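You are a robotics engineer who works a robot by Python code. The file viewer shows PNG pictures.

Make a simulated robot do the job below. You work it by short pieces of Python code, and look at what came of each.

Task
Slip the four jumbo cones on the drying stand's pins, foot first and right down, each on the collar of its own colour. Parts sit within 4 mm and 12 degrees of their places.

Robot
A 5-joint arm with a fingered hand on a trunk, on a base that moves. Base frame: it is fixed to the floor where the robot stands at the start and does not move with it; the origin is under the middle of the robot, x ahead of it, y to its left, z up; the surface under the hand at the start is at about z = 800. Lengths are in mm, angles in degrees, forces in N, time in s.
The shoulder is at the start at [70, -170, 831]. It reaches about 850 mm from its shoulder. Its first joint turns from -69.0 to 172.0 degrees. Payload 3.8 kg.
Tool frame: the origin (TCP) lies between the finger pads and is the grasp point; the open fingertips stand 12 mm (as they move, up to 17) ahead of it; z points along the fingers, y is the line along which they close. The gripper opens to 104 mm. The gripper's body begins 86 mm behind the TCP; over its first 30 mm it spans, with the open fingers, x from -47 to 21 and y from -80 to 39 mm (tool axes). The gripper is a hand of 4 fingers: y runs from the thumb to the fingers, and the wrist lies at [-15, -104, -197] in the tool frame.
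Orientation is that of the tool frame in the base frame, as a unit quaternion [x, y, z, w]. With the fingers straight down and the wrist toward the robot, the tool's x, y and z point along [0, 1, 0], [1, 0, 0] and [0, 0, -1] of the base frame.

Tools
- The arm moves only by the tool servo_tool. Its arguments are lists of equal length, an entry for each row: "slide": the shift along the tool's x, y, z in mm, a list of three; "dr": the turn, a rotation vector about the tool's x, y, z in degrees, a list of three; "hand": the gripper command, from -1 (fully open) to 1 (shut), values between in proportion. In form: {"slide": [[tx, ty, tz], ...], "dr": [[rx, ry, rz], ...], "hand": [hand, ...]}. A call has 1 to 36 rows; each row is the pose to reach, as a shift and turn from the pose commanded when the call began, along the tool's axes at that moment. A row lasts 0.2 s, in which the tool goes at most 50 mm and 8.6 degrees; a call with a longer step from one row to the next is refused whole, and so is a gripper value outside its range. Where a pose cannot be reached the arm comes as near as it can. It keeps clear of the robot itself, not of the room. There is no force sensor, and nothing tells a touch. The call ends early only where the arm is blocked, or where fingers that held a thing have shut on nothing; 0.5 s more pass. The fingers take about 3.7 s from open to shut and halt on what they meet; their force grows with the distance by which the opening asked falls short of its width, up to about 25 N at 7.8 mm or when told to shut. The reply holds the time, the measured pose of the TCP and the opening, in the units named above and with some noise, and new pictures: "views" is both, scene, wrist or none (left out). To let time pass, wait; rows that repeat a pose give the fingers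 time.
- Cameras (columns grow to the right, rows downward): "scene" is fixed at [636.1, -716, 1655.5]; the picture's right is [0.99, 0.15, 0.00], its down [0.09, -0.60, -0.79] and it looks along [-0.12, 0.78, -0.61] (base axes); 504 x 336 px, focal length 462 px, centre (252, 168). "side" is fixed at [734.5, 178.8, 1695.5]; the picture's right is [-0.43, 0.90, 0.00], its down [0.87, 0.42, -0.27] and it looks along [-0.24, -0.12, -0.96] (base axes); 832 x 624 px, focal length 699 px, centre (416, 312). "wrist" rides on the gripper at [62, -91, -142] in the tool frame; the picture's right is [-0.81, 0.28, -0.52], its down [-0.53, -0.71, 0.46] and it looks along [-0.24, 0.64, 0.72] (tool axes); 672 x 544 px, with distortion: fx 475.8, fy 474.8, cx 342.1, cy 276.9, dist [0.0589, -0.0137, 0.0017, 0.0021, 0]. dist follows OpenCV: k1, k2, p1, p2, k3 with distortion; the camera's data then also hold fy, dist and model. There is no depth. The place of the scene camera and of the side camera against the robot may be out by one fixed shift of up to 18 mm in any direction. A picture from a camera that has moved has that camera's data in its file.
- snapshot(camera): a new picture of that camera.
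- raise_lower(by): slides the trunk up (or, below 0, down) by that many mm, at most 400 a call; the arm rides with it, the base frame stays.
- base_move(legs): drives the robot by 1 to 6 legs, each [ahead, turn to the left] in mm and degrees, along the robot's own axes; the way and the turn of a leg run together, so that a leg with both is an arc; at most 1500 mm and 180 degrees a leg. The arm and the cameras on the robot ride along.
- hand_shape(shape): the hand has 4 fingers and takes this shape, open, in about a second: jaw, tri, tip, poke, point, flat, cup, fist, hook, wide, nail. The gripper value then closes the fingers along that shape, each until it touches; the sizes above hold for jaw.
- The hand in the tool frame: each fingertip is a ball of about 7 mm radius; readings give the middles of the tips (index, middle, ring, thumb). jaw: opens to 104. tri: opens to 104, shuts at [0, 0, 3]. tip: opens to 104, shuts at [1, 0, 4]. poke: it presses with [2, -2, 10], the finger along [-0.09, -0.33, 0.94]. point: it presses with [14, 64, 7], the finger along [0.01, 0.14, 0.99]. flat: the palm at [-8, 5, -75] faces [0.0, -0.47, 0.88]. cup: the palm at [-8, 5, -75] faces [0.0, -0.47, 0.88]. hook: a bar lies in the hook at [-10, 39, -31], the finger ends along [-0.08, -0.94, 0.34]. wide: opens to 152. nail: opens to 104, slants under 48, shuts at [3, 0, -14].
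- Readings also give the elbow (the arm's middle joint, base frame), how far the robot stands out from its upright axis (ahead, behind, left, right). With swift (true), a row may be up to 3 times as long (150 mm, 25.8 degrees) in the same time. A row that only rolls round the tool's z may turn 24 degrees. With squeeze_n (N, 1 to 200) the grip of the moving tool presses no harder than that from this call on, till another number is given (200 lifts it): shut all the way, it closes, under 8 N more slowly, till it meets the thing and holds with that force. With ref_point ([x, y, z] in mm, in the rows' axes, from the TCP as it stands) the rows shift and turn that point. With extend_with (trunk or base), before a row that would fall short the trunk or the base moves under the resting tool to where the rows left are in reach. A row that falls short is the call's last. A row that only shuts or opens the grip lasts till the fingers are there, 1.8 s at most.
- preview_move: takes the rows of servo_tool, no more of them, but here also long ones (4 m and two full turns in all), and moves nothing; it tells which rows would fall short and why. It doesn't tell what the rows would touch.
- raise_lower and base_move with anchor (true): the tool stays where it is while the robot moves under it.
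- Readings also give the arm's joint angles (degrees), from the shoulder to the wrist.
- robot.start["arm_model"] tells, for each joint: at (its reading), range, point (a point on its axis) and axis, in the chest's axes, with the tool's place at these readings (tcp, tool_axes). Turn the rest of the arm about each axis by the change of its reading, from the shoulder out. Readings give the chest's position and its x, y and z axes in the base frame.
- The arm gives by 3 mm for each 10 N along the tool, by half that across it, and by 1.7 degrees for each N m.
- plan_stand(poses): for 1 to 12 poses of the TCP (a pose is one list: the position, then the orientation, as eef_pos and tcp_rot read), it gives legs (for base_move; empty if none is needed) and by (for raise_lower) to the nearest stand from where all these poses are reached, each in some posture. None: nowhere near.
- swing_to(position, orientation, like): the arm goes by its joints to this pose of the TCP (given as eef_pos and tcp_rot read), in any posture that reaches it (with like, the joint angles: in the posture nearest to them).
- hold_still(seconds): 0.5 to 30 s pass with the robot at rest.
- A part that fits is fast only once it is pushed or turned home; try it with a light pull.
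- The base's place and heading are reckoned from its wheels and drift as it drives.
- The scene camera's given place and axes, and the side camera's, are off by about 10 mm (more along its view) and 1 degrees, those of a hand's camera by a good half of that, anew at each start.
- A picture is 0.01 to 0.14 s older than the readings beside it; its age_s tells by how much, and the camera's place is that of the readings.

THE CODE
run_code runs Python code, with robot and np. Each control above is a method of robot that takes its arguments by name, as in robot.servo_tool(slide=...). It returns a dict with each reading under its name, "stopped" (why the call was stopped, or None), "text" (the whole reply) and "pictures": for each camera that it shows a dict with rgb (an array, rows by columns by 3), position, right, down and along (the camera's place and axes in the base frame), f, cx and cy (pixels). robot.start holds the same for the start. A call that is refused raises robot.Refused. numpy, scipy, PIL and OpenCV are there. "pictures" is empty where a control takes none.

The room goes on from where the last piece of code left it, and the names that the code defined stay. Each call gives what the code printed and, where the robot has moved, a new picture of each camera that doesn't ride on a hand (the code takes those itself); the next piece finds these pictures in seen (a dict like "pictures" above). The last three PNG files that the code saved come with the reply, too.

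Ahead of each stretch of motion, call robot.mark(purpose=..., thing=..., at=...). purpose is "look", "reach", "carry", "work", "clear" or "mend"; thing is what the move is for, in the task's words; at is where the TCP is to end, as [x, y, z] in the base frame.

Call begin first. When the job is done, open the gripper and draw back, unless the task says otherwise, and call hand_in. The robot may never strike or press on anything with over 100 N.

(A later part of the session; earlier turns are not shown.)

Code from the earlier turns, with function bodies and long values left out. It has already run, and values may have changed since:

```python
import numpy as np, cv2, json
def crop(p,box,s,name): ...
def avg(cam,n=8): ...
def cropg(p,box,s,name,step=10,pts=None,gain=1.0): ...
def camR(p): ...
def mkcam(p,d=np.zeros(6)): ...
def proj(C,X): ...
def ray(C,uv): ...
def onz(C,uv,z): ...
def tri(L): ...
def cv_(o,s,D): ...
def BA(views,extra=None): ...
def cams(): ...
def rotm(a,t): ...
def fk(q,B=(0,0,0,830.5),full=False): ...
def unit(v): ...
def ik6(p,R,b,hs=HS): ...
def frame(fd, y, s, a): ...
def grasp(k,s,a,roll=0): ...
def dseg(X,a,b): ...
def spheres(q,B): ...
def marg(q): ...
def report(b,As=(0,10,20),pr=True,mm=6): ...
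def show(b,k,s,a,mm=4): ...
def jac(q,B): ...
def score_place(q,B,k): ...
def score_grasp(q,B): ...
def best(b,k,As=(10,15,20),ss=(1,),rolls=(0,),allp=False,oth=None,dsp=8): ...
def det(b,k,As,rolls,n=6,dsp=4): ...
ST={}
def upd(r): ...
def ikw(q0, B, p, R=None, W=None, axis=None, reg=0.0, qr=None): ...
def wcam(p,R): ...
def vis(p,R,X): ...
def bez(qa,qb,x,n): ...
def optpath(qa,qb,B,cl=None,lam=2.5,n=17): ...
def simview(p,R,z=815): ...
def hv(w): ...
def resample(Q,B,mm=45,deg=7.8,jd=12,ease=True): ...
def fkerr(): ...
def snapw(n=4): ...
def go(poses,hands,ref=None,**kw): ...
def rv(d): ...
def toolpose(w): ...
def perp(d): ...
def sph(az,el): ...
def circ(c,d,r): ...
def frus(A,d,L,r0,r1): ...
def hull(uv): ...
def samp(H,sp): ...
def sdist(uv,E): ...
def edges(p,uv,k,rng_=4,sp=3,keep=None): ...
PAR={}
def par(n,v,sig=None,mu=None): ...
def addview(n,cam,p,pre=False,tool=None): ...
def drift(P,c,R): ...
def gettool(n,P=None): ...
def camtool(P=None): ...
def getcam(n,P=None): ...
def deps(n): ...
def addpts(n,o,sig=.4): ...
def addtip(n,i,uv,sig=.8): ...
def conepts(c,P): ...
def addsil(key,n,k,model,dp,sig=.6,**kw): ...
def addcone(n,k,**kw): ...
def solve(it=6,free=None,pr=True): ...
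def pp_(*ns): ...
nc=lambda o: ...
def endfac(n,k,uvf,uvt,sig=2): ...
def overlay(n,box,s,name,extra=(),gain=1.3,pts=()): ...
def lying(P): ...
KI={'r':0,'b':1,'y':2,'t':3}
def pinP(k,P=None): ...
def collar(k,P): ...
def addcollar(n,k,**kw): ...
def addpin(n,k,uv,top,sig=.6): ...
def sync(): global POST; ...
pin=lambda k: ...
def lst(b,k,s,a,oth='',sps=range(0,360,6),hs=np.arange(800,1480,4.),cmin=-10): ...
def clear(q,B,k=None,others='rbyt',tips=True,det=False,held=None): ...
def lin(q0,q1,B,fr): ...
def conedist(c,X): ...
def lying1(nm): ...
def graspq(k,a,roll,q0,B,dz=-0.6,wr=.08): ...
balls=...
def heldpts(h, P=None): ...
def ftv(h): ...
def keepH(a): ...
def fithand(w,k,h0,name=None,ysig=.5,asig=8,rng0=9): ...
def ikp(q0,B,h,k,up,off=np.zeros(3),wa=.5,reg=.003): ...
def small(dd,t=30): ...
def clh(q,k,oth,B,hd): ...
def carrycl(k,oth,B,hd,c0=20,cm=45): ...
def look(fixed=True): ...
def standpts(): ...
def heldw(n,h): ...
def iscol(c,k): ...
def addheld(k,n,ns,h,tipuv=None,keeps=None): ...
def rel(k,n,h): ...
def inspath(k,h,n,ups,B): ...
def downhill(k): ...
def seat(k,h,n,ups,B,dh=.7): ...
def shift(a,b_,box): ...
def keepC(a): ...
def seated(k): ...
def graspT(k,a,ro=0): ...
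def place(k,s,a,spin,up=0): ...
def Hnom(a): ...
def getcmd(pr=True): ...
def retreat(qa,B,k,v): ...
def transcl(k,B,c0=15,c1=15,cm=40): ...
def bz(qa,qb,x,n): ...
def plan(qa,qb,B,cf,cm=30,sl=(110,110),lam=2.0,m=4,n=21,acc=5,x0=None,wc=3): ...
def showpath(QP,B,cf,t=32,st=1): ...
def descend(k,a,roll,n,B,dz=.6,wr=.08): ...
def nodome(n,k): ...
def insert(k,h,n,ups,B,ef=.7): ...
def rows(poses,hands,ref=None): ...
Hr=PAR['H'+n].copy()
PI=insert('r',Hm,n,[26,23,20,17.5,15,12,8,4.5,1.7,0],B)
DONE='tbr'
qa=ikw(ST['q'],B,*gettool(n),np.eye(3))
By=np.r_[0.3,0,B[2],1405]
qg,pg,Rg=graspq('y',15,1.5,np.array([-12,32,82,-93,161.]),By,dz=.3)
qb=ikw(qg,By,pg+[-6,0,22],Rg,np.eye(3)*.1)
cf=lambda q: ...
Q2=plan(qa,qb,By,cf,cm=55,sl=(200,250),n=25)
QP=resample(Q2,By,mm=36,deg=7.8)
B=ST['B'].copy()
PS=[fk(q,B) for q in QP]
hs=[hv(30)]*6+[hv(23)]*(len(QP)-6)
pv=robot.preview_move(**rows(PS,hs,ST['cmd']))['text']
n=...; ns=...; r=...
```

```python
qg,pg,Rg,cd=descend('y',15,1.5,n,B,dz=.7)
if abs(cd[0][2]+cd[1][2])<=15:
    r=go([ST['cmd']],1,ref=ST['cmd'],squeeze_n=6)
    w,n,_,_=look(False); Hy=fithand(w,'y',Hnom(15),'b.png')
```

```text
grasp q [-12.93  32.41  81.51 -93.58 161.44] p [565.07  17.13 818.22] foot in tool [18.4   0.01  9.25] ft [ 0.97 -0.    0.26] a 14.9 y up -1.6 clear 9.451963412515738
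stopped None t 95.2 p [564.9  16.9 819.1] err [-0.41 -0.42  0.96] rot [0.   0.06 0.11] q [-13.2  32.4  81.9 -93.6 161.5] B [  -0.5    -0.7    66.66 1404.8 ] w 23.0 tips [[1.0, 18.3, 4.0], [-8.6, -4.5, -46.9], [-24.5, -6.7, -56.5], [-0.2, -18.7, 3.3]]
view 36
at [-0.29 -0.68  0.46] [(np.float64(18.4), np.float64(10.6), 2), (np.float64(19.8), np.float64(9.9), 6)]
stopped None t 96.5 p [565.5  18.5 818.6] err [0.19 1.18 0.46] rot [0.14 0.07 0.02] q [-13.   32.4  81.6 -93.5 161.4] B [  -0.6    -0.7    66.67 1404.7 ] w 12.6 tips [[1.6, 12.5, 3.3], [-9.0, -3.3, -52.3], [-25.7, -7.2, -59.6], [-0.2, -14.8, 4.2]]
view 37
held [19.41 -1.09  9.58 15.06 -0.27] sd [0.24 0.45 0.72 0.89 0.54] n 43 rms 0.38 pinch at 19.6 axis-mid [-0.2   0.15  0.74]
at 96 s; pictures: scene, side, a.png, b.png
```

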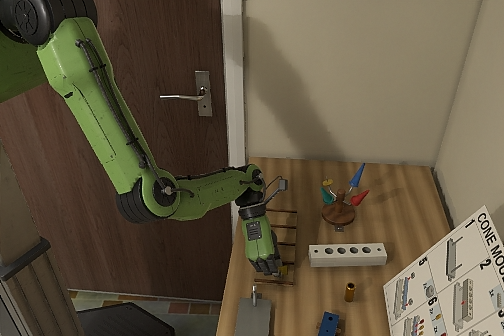

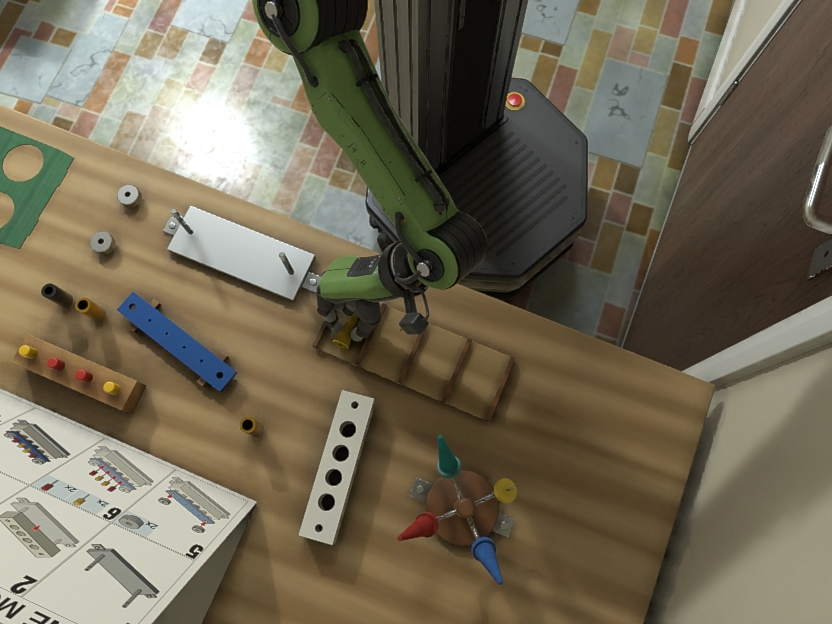

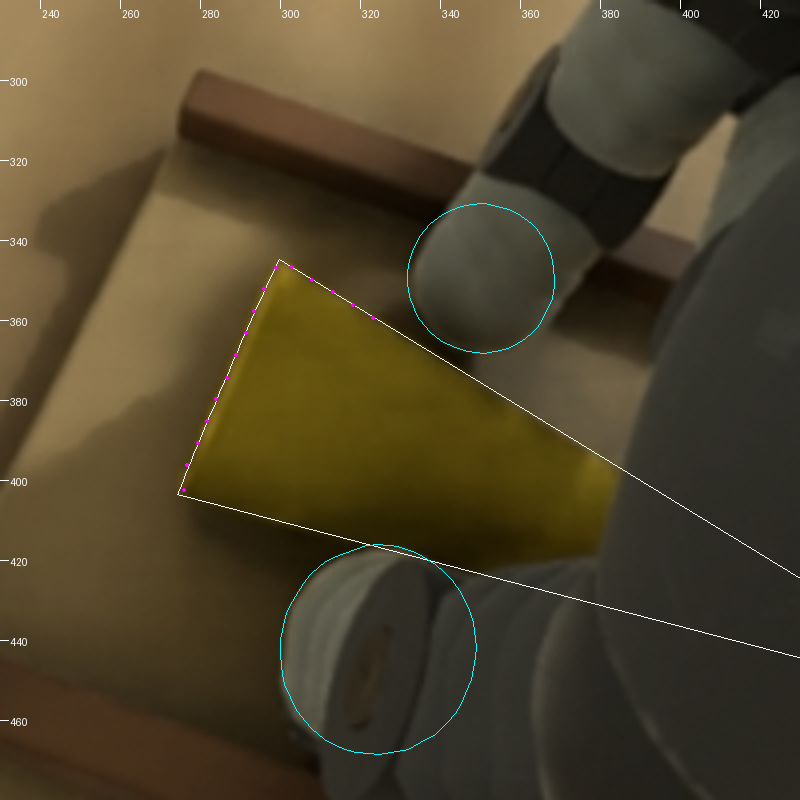

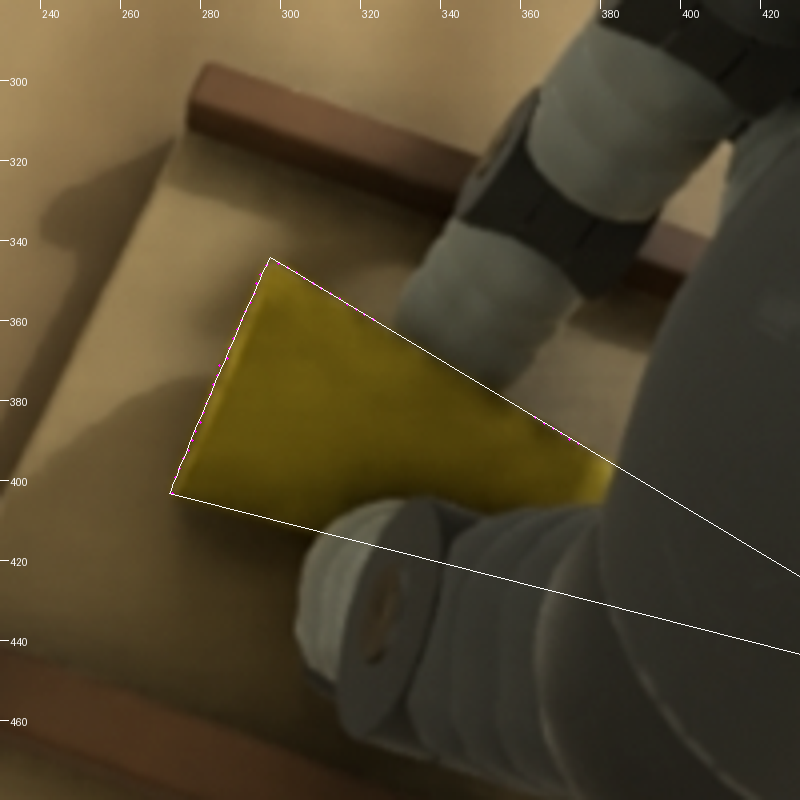

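```python
hd=(Hy[:3],-ftv(Hy)); B=ST['B'].copy(); qa=ikw(ST['q'],B,*ST['cmd'],np.eye(3))
q1=ikw(qa,B,ST['cmd'][0]+[0,0,20],Rg,np.eye(3)*.1)
qb=ikp(np.array([-6,32,75,0,-77.]),B,Hy,'y',28); print(qb,ikp.err)
cf=lambda q:clh(q,'y',DONE,B,hd)
Q2=plan(q1,qb,B,cf,cm=45,sl=(250,220),n=31,wc=4)
QP=np.vstack([qa+(q1-qa)*np.array([.2,.55,1])[:,None],resample(Q2,B,mm=28,deg=8.0)]); showpath(QP,B,cf,46)
```

```text
[ -5.48  31.56  74.16   0.19 -77.37] (np.float64(4.862767055728738e-06), np.float64(3.821033804889737e-05))
[-13.  33.  82. -94. 161.] [565.  17. 822.] {'table': 8, 'tray': -4, 'rod': 41}
[-14.  33.  84. -96. 162.] [565.  17. 829.] {'table': 15, 'tray': 3, 'rod': 41}
[-14.  34.  86. -97. 162.] [565.  17. 838.] {'table': 24, 'tray': 12, 'rod': 41}
[-15.  34.  88. -97. 159.] [566.  22. 842.] {'table': 28, 'tray': 16, 'rod': 44}
[-16.  35.  90. -96. 152.] [567.  32. 850.] {'table': 35, 'tray': 23}
[-17.  37.  93. -95. 145.] [568.  42. 858.] {'table': 42, 'tray': 30}
[-18.  38.  95. -94. 139.] [569.  51. 865.] {'tray': 36}
[-19.  39.  97. -92. 132.] [569.  61. 872.] {'tray': 42}
[-19.  40.  99. -90. 126.] [570.  70. 878.] {}
[-20.  41. 101. -88. 119.] [569.  79. 884.] {}
[-20.  41. 102. -86. 112.] [569.  88. 889.] {}
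[-21.  42. 103. -84. 106.] [568.  97. 894.] {}
[-21.  43. 104. -81.  99.] [568. 105. 898.] {}
[-21.  43. 105. -79.  93.] [567. 114. 902.] {}
[-21.  44. 106. -76.  86.] [566. 122. 905.] {}
[-22.  44. 106. -73.  79.] [566. 130. 908.] {}
[-22.  44. 107. -70.  72.] [566. 138. 911.] {}
[-22.  45. 107. -67.  65.] [565. 146. 913.] {}
[-22.  45. 107. -64.  58.] [565. 155. 915.] {}
[-22.  45. 107. -60.  51.] [566. 163. 917.] {'conet': 45}
[-21.  44. 107. -57.  44.] [566. 172. 919.] {'conet': 45}
[-21.  44. 106. -53.  36.] [567. 180. 921.] {'conet': 46}
[-21.  44. 106. -50.  29.] [569. 189. 922.] {}
[-21.  43. 105. -46.  21.] [571. 198. 923.] {'conet': 46}
[-20.  43. 104. -42.  13.] [573. 207. 925.] {'conet': 44}
[-20.  42. 103. -38.   5.] [576. 216. 926.] {}
[-19.  41. 102. -34.  -3.] [579. 225. 927.] {}
[-18.  40. 100. -30. -11.] [583. 235. 928.] {}
[-17.  39.  98. -26. -19.] [588. 244. 929.] {}
[-16.  38.  96. -22. -28.] [594. 253. 930.] {}
[-15.  37.  93. -18. -37.] [600. 261. 931.] {}
[-13.  36.  90. -14. -45.] [607. 269. 931.] {'ownpin': 37}
[-12.  35.  86. -10. -54.] [616. 277. 931.] {'ownpin': 28}
[-10.  34.  82.  -6. -64.] [625. 285. 930.] {'ownpin': 18}
[ -7.  32.  77.  -2. -73.] [636. 292. 928.] {'ownpin': 9}
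[ -5.  32.  74.   0. -77.] [641. 296. 927.] {'ownpin': 6}
36 every row is in reach
at 96 s; pictures: scene, side
```

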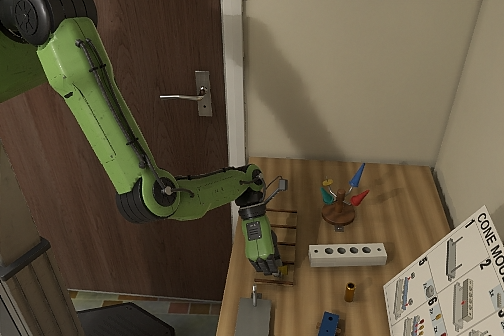

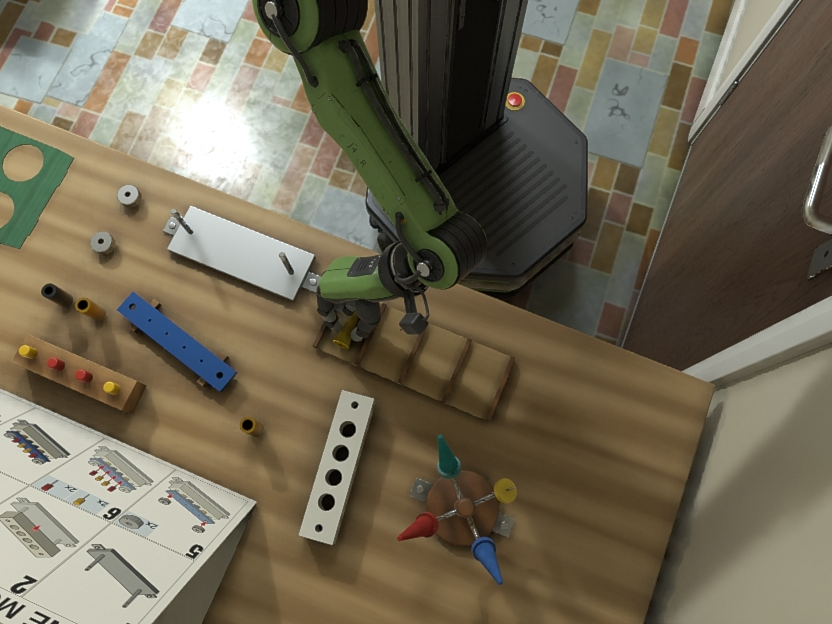

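```python
robot.mark(purpose='carry',thing='yellow cone',at=fk(ikp(qb,B,Hy,'y',0),B)[0].round(1).tolist())
r=go([fk(q,B) for q in QP],1,ref=ST['cmd'])
w,n,ns,nc_=look(); Hy0=Hy.copy(); Hy=fithand(w,'y',Hy); rel('y',n,Hy); getcmd()
overlay(n,(0,120,460,544),2.5,'a.png',extra=standpts()+[heldw(n,Hy)]); overlay(ns,(440,420,570,540),7,'b.png',extra=standpts()+[heldw(n,Hy)]); overlay(nc_,(290,135,375,205),12,'c.png',extra=standpts()+[heldw(n,Hy)]);
```

```text
stopped None t 104.1 p [640.7 296.7 927.2] err [-0.44  0.44  0.25] rot [-0.27  0.32 -0.17] q [ -5.7  31.5  74.7  -0.5 -77.2] B [  -0.4    -0.6    66.66 1404.8 ] w 12.2 tips [[1.6, 12.5, 3.3], [-8.1, -3.3, -52.5], [-24.9, -6.0, -60.5], [-0.2, -14.8, 4.2]]
view 38
held [19.63 -1.4   8.84 13.7  -0.76] sd [0.19 0.23 0.42 0.76 0.44] n 55 rms 0.29 pinch at 19.6 axis-mid [-0.11  0.01  0.45]
up 28.01 across 0.89 depth -1.37 | ang across -0.3 depth 1.8
cmd [640.5  296.2  927.16] vs tracked [-0.64 -0.06  0.21] [-0.01 -0.01 -0.02] meas-cmd [0.2  0.5  0.04] [-0.27  0.33 -0.15] off manifold [-0.03  0.04  0.06]
at 104 s; pictures: scene, side, a.png, b.png, c.png
```

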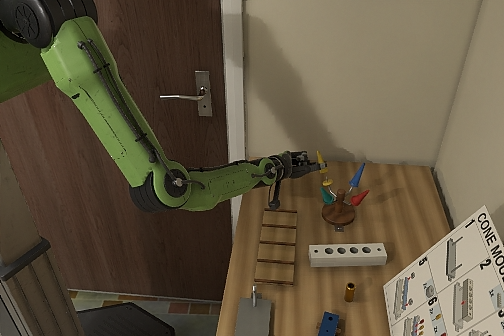

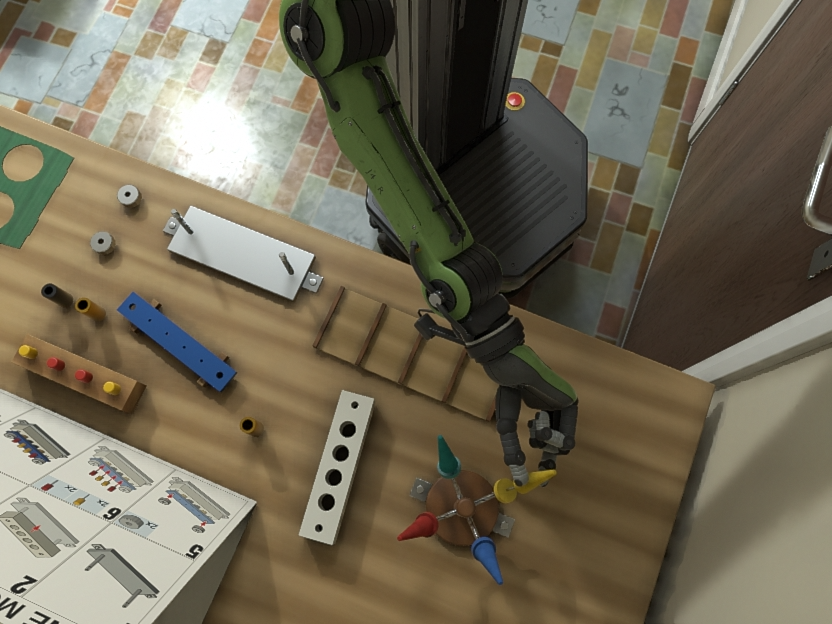

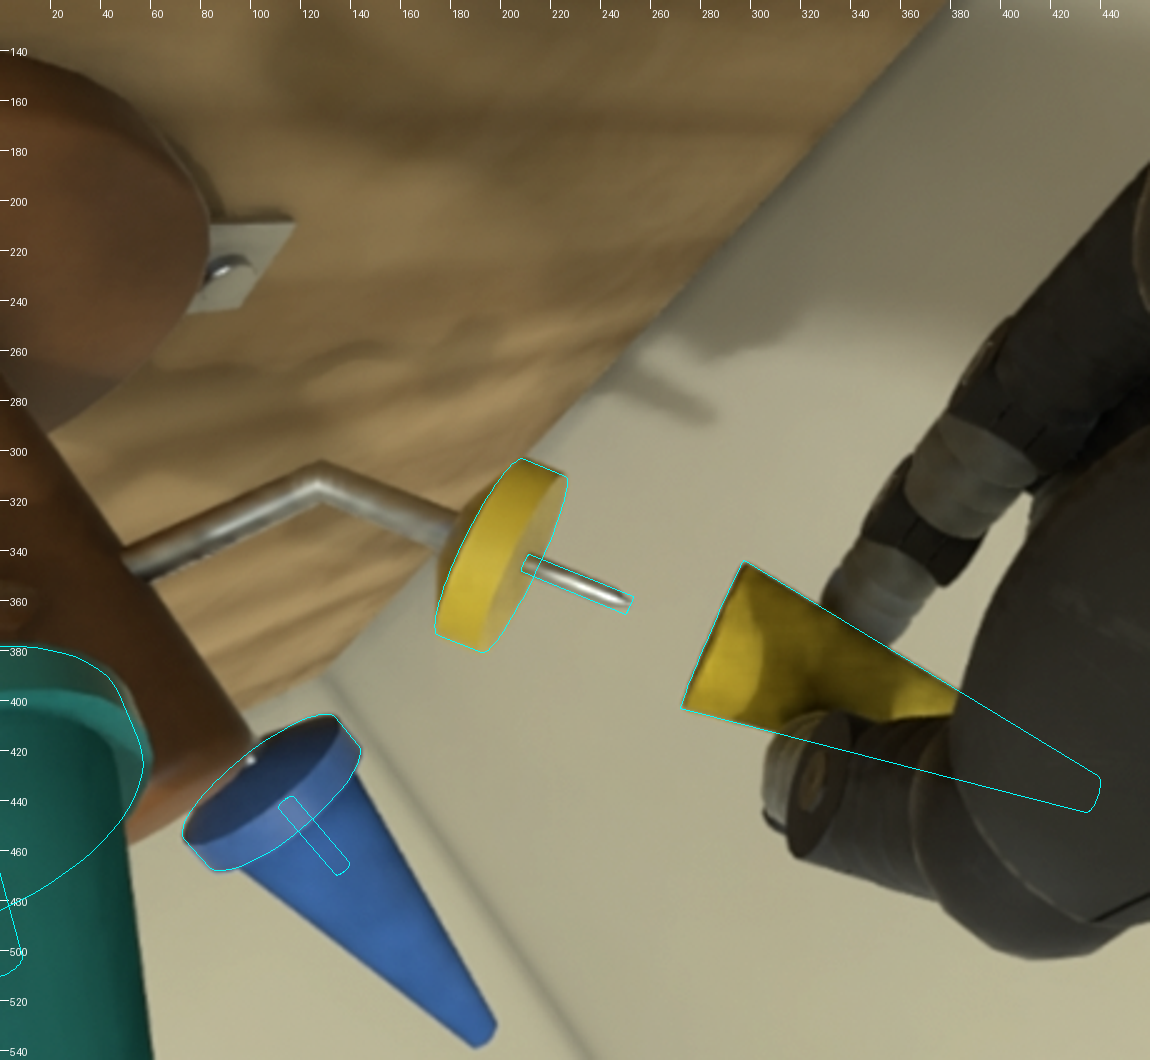

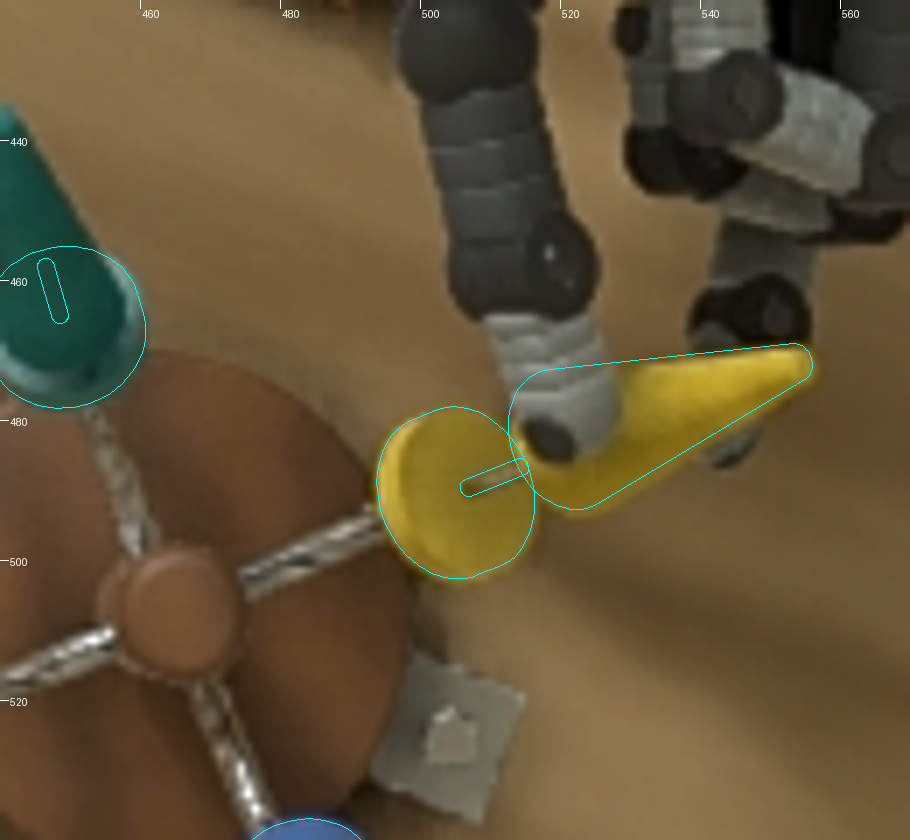

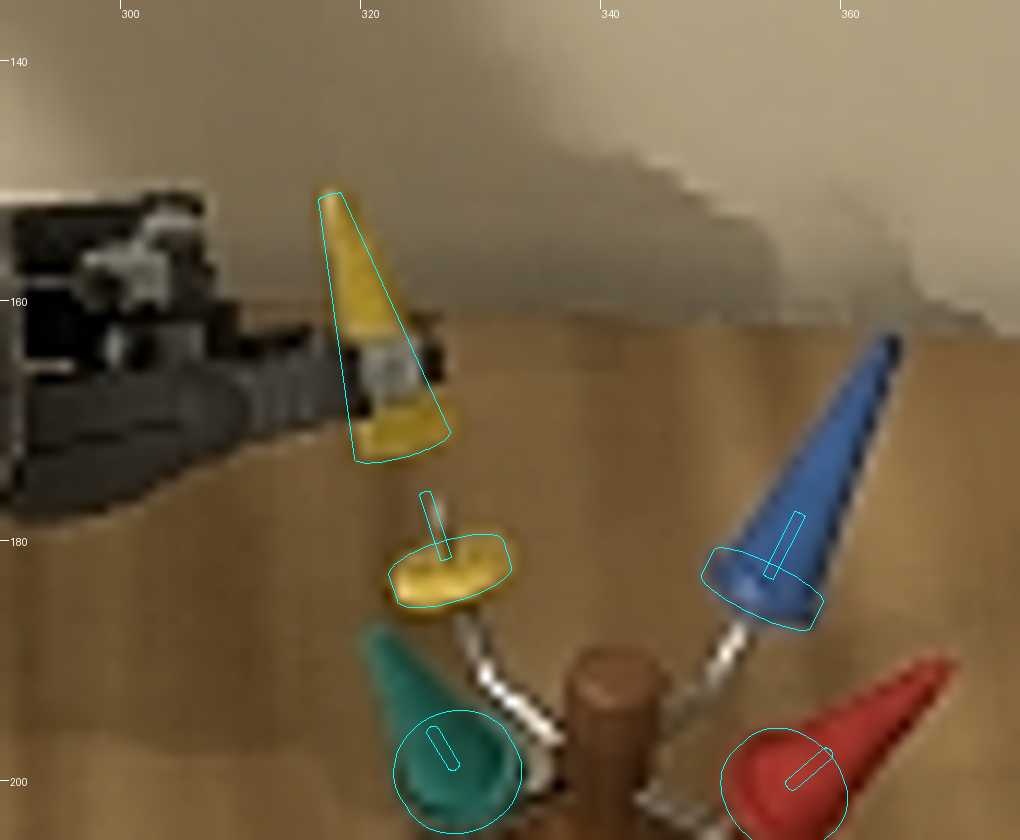

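```python
addpin(n,'y',(630/2.5,120+606/2.5),1)
for it in range(2):
    ky=nodome(n,'y')
    print(addcollar(n,'y',sp=3,rng_=3,keep=lambda a:ky(a) and (a[1]<312 or a[1]>370 or a[0]>205)),addcollar(n,'b',sp=3,rng_=3,keep=lambda a:(a[0]>124 and a[1]<425) or (a[0]<92 and a[1]>450)),
      addheld('y',n,ns,Hy,None,keeps=lambda a:(a[0]>521 and a[1]>486) or a[0]>531))
    solve(3,pr=it)
pp_('dpy','n'+n,'H'+n); Hy=PAR['H'+n].copy(); sync(); up,lat=rel('y',n,Hy); print(gettool(n)[0]-ST['cmd'][0])
PI=insert('y',Hy+np.array([0,.2,0,0,.3]),n,[25.5,22.5,19.5,17,14.5,11.5,8,4.5,1.7,0],B)
pv=robot.preview_move(**rows(PI,1,ST['cmd']))['text']; print(pv)
if pv.startswith('every row') and np.linalg.norm(lat)<2:
    r=go(PI,1,ref=ST['cmd'])
    w,n,ns,nc_=look(); rel('y',n,Hy)
    overlay(n,(160,280,420,500),4,'a.png',extra=[heldw(n,Hy)],gain=1.5); overlay(ns,(440,420,570,540),7,'b.png',extra=[seated('y')]);
```

```text
15 13 [44, 35]
15 14 [44, 34]
step 0.002 worst [(('pin', 'b', 1, 'w24'), np.float64(2.2)), (('pt', 'wnm', 'sc'), np.float64(1.8)), (('sil', 'Ct', 'si'), np.float64(1.8)), (('sil', 'Cr', 'w24'), np.float64(1.7)), (('tip', 1, 'w4'), np.float64(1.6)), (('pin', 'y', 1, 'sc'), np.float64(1.4)), (('pin', 'y', 1, 'si'), np.float64(1.4))]
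dpy [-0.01 -0.06  0.16  0.6   0.05] +- [0.22 0.22 0.17 0.59 0.58]
nw38 [ 0.49  0.31 -0.21 -0.01  0.    0.08] +- [0.29 0.31 0.24 0.1  0.09 0.08]
Hw38 [19.53 -1.03  9.66 14.4  -0.58] +- [0.16 0.22 0.37 0.33 0.25]
up 27.60 across 0.73 depth 0.10 | ang across -0.0 depth 1.1
[ 0.33  0.41 -0.71]
dq [ 0.09 -0.1   0.4  -1.06  0.2 ] end q [ -3.21  30.3   65.4    7.51 -79.06] [0. 0.] {}
every row is in reach
fingertips at the last pose, as now bent (base frame): [[651.0, 298.0, 896.0], [603.0, 267.0, 913.0], [594.0, 269.0, 930.0], [660.0, 276.0, 910.0]]
stopped None t 106.4 p [651.  286.1 902.1] err [ 0.03 -0.7  -1.02] rot [0.26 0.04 0.16] q [ -3.3  30.3  65.3   7.9 -79. ] B [  -0.4    -0.8    66.66 1404.8 ] w 12.2 tips [[1.6, 12.5, 3.3], [-8.1, -3.3, -52.5], [-24.9, -6.0, -60.5], [-0.2, -14.8, 4.2]]
view 39
up -0.18 across 0.25 depth -0.83 | ang across 0.1 depth -0.0
at 106 s; pictures: scene, side, a.png, b.png
```

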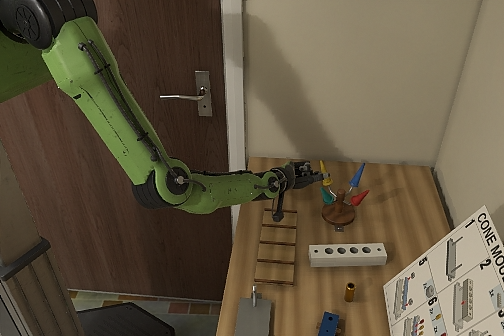

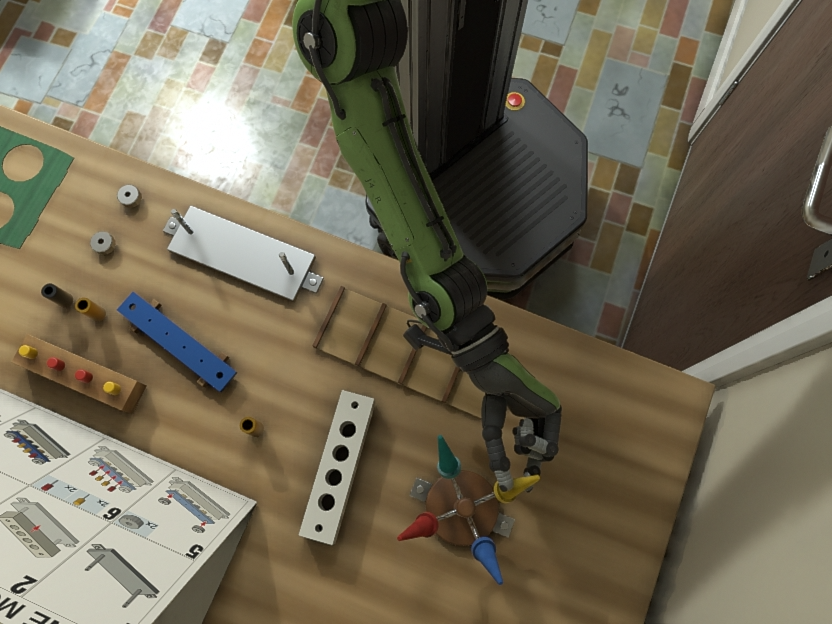

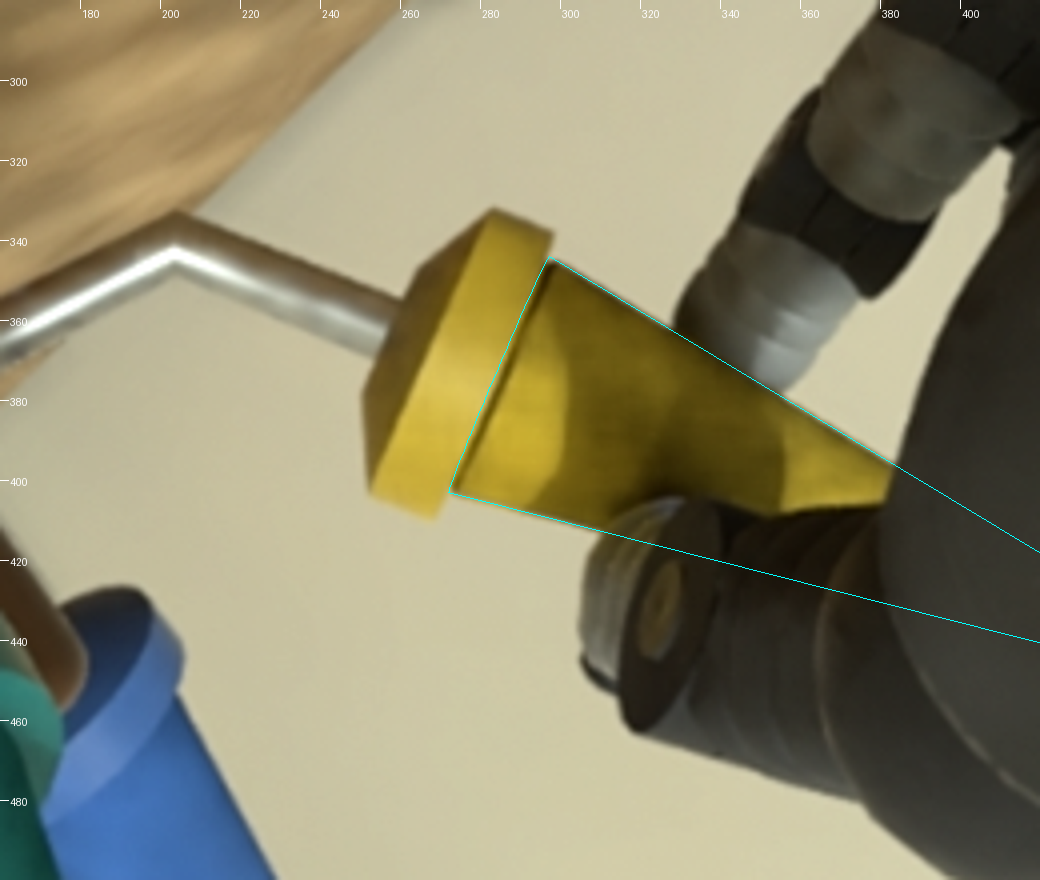

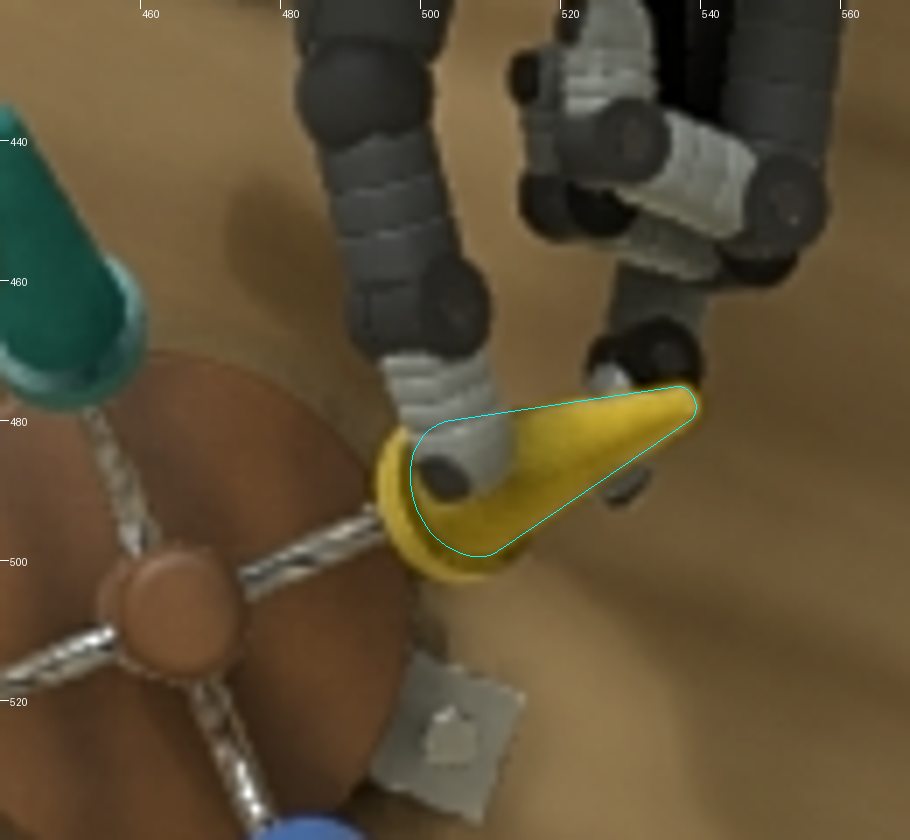

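```python
DONE='tbry'; qa=ikw(ST['q'],B,*ST['cmd'],np.eye(3)); pa,Ra=fk(qa,B); cf=lambda q:clear(q,B,None,others=DONE,det=True)
Q=[];q=qa
for s_ in(4,12,24,38,53,68,83,97,110,120,127,130):
    q=ikw(q,B,pa+Ra@np.array([-.12,0,-1])*s_+np.array([0,0,60])*max(0,(s_-24)/106)**1.5,Ra,np.eye(3)*.1); Q.append(q)
showpath(np.array(Q),B,cf,45)
cl=[min(cf(q).values()) for q in Q]
if min(cl)>3 and min(cl[3:])>20:
    robot.mark(purpose='clear',thing='yellow cone',at=fk(Q[-1],B)[0].round(1).tolist())
    r=go([ST['cmd']],hv(30),ref=ST['cmd'])
    if ST['w']>25:
        r=go([fk(q,B) for q in Q],[hv(34),hv(40),hv(48)]+[-1]*(len(Q)-3),ref=ST['cmd'])
    w,n,ns,nc_=look()
    overlay(n,(60,150,480,544),2.6,'a.png',extra=[]); overlay(ns,(385,420,555,595),6,'b.png',extra=[seated(k) for k in KI]); overlay(nc_,(305,150,380,235),12,'c.png',extra=[seated(k) for k in KI]);
```

```text
[ -4.  30.  67.   7. -79.] [647. 285. 904.] {'post': 39, 'cy': 5, 'coney': 4, 'ct': 33, 'conet': 34}
[ -6.  31.  69.   6. -78.] [640. 283. 905.] {'post': 44, 'cy': 9, 'coney': 7, 'ct': 35, 'conet': 36}
[ -8.  31.  72.   5. -78.] [629. 278. 907.] {'cy': 18, 'coney': 14, 'ct': 40, 'conet': 39}
[-11.  32.  77.   3. -77.] [615. 274. 912.] {'cy': 31, 'coney': 25, 'conet': 45}
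[-14.  33.  82.  -0. -75.] [601. 268. 919.] {'coney': 40}
[-17.  35.  88.  -4. -73.] [587. 263. 929.] {}
[-20.  36.  94.  -7. -71.] [573. 258. 940.] {}
[-23.  38.  99. -12. -69.] [560. 253. 952.] {}
[-26.  41. 105. -16. -67.] [548. 249. 963.] {}
[-27.  42. 109. -20. -65.] [539. 245. 972.] {}
[-28.  43. 112. -24. -64.] [532. 243. 979.] {}
[-29.  44. 113. -25. -63.] [530. 242. 982.] {}
12 every row is in reach
stopped None t 107.8 p [651.2 286.2 902.1] err [ 0.23 -0.6  -1.02] rot [0.26 0.04 0.16] q [ -3.3  30.3  65.3   7.8 -79. ] B [  -0.4    -0.7    66.66 1404.8 ] w 30.1 tips [[0.5, 21.8, 3.9], [-7.5, -3.5, -48.1], [-24.6, -7.0, -56.0], [0.1, -22.6, 3.6]]
stopped None t 110.8 p [529.5 241.6 982.2] err [-0.   -0.19  0.12] rot [-0.2  -0.01 -0.07] q [-28.8  43.5 112.9 -25.  -63.3] B [  -0.4    -0.7    66.67 1404.8 ] w 97.6 tips [[-0.2, 57.7, 2.4], [-7.4, -4.4, -46.9], [-24.6, -7.0, -56.0], [0.5, -59.1, 1.0]]
view 40
at 113 s; pictures: scene, side, a.png, b.png, c.png
```

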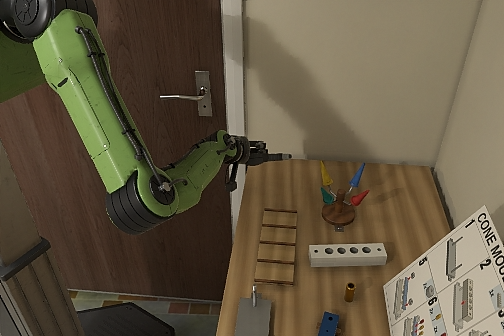

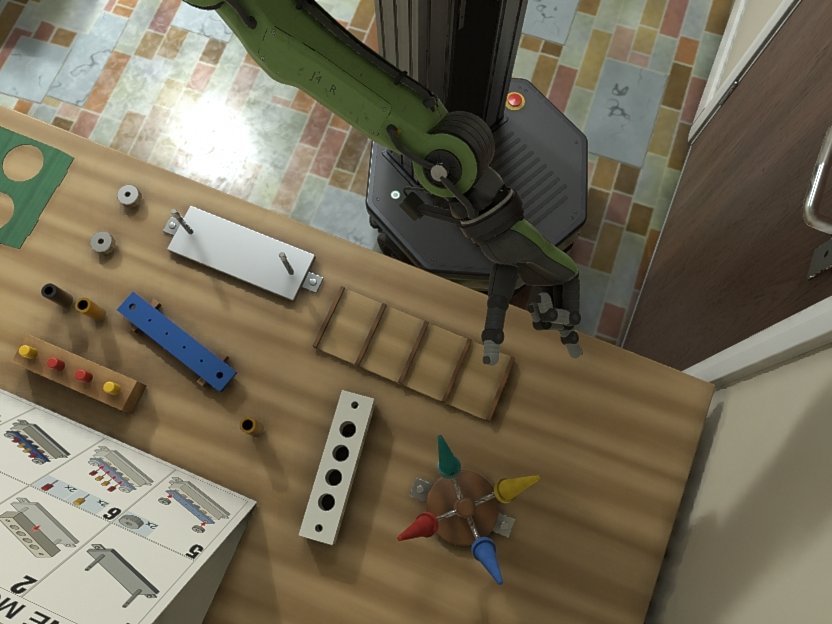

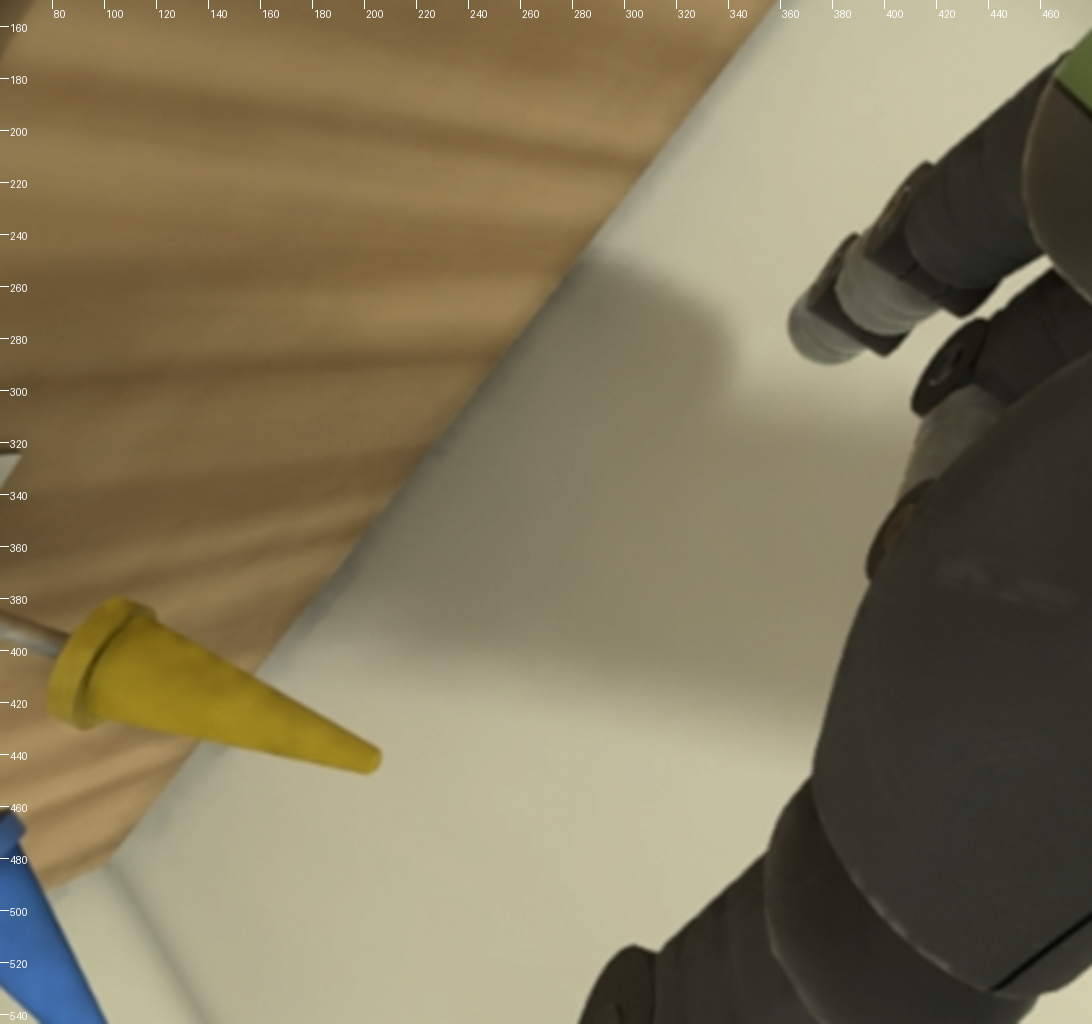

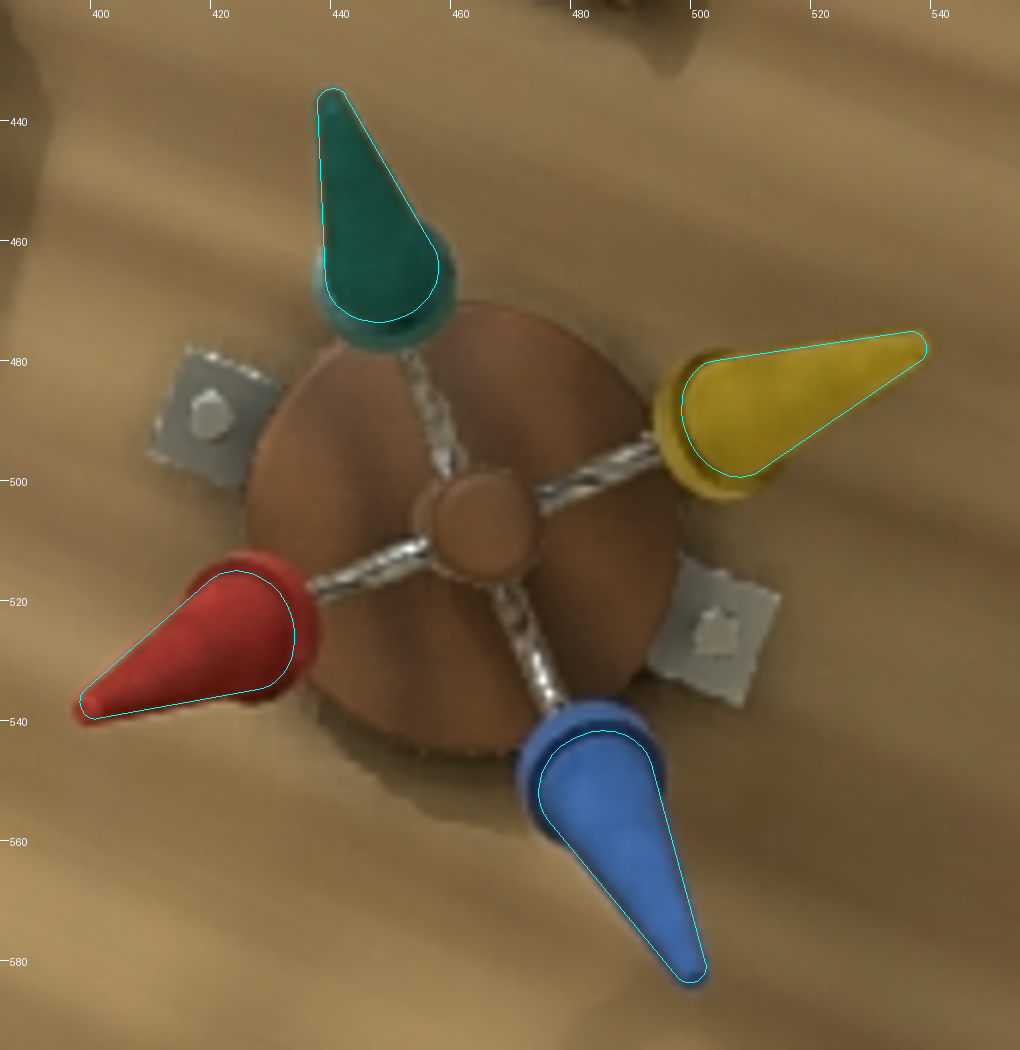

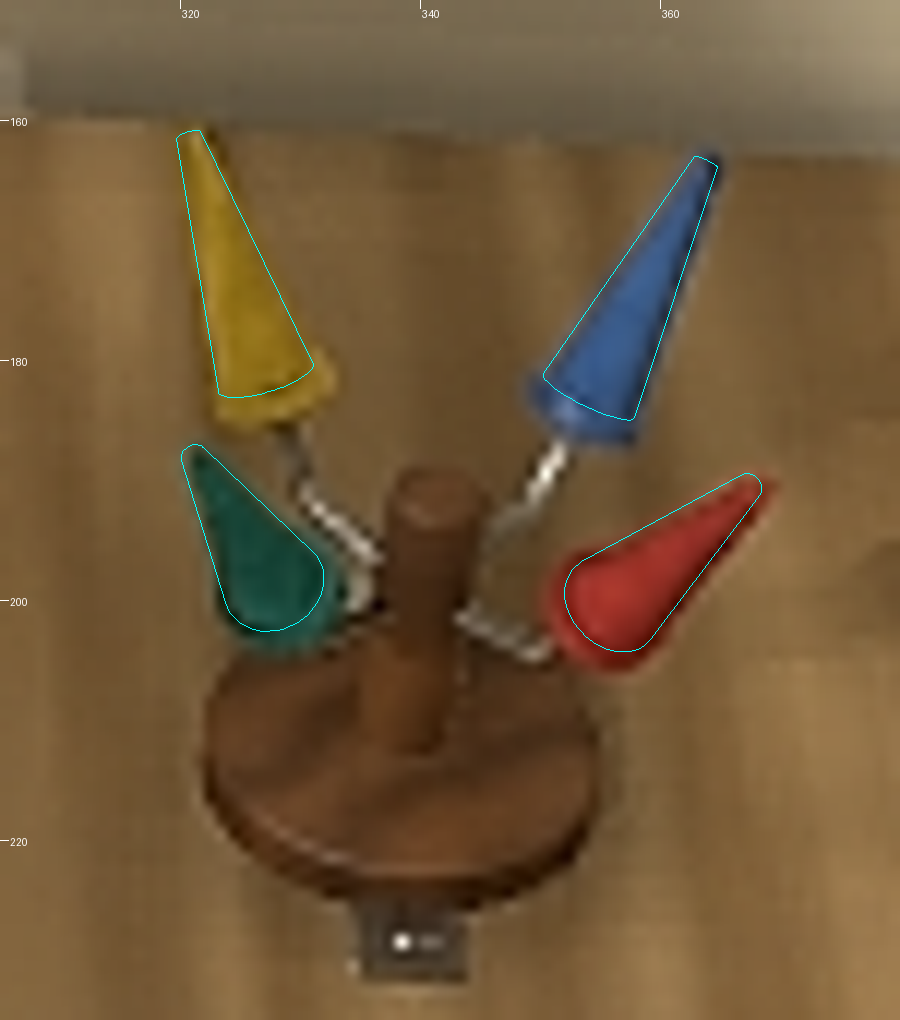

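Request:
hand_in()

```text
Handed in.
```

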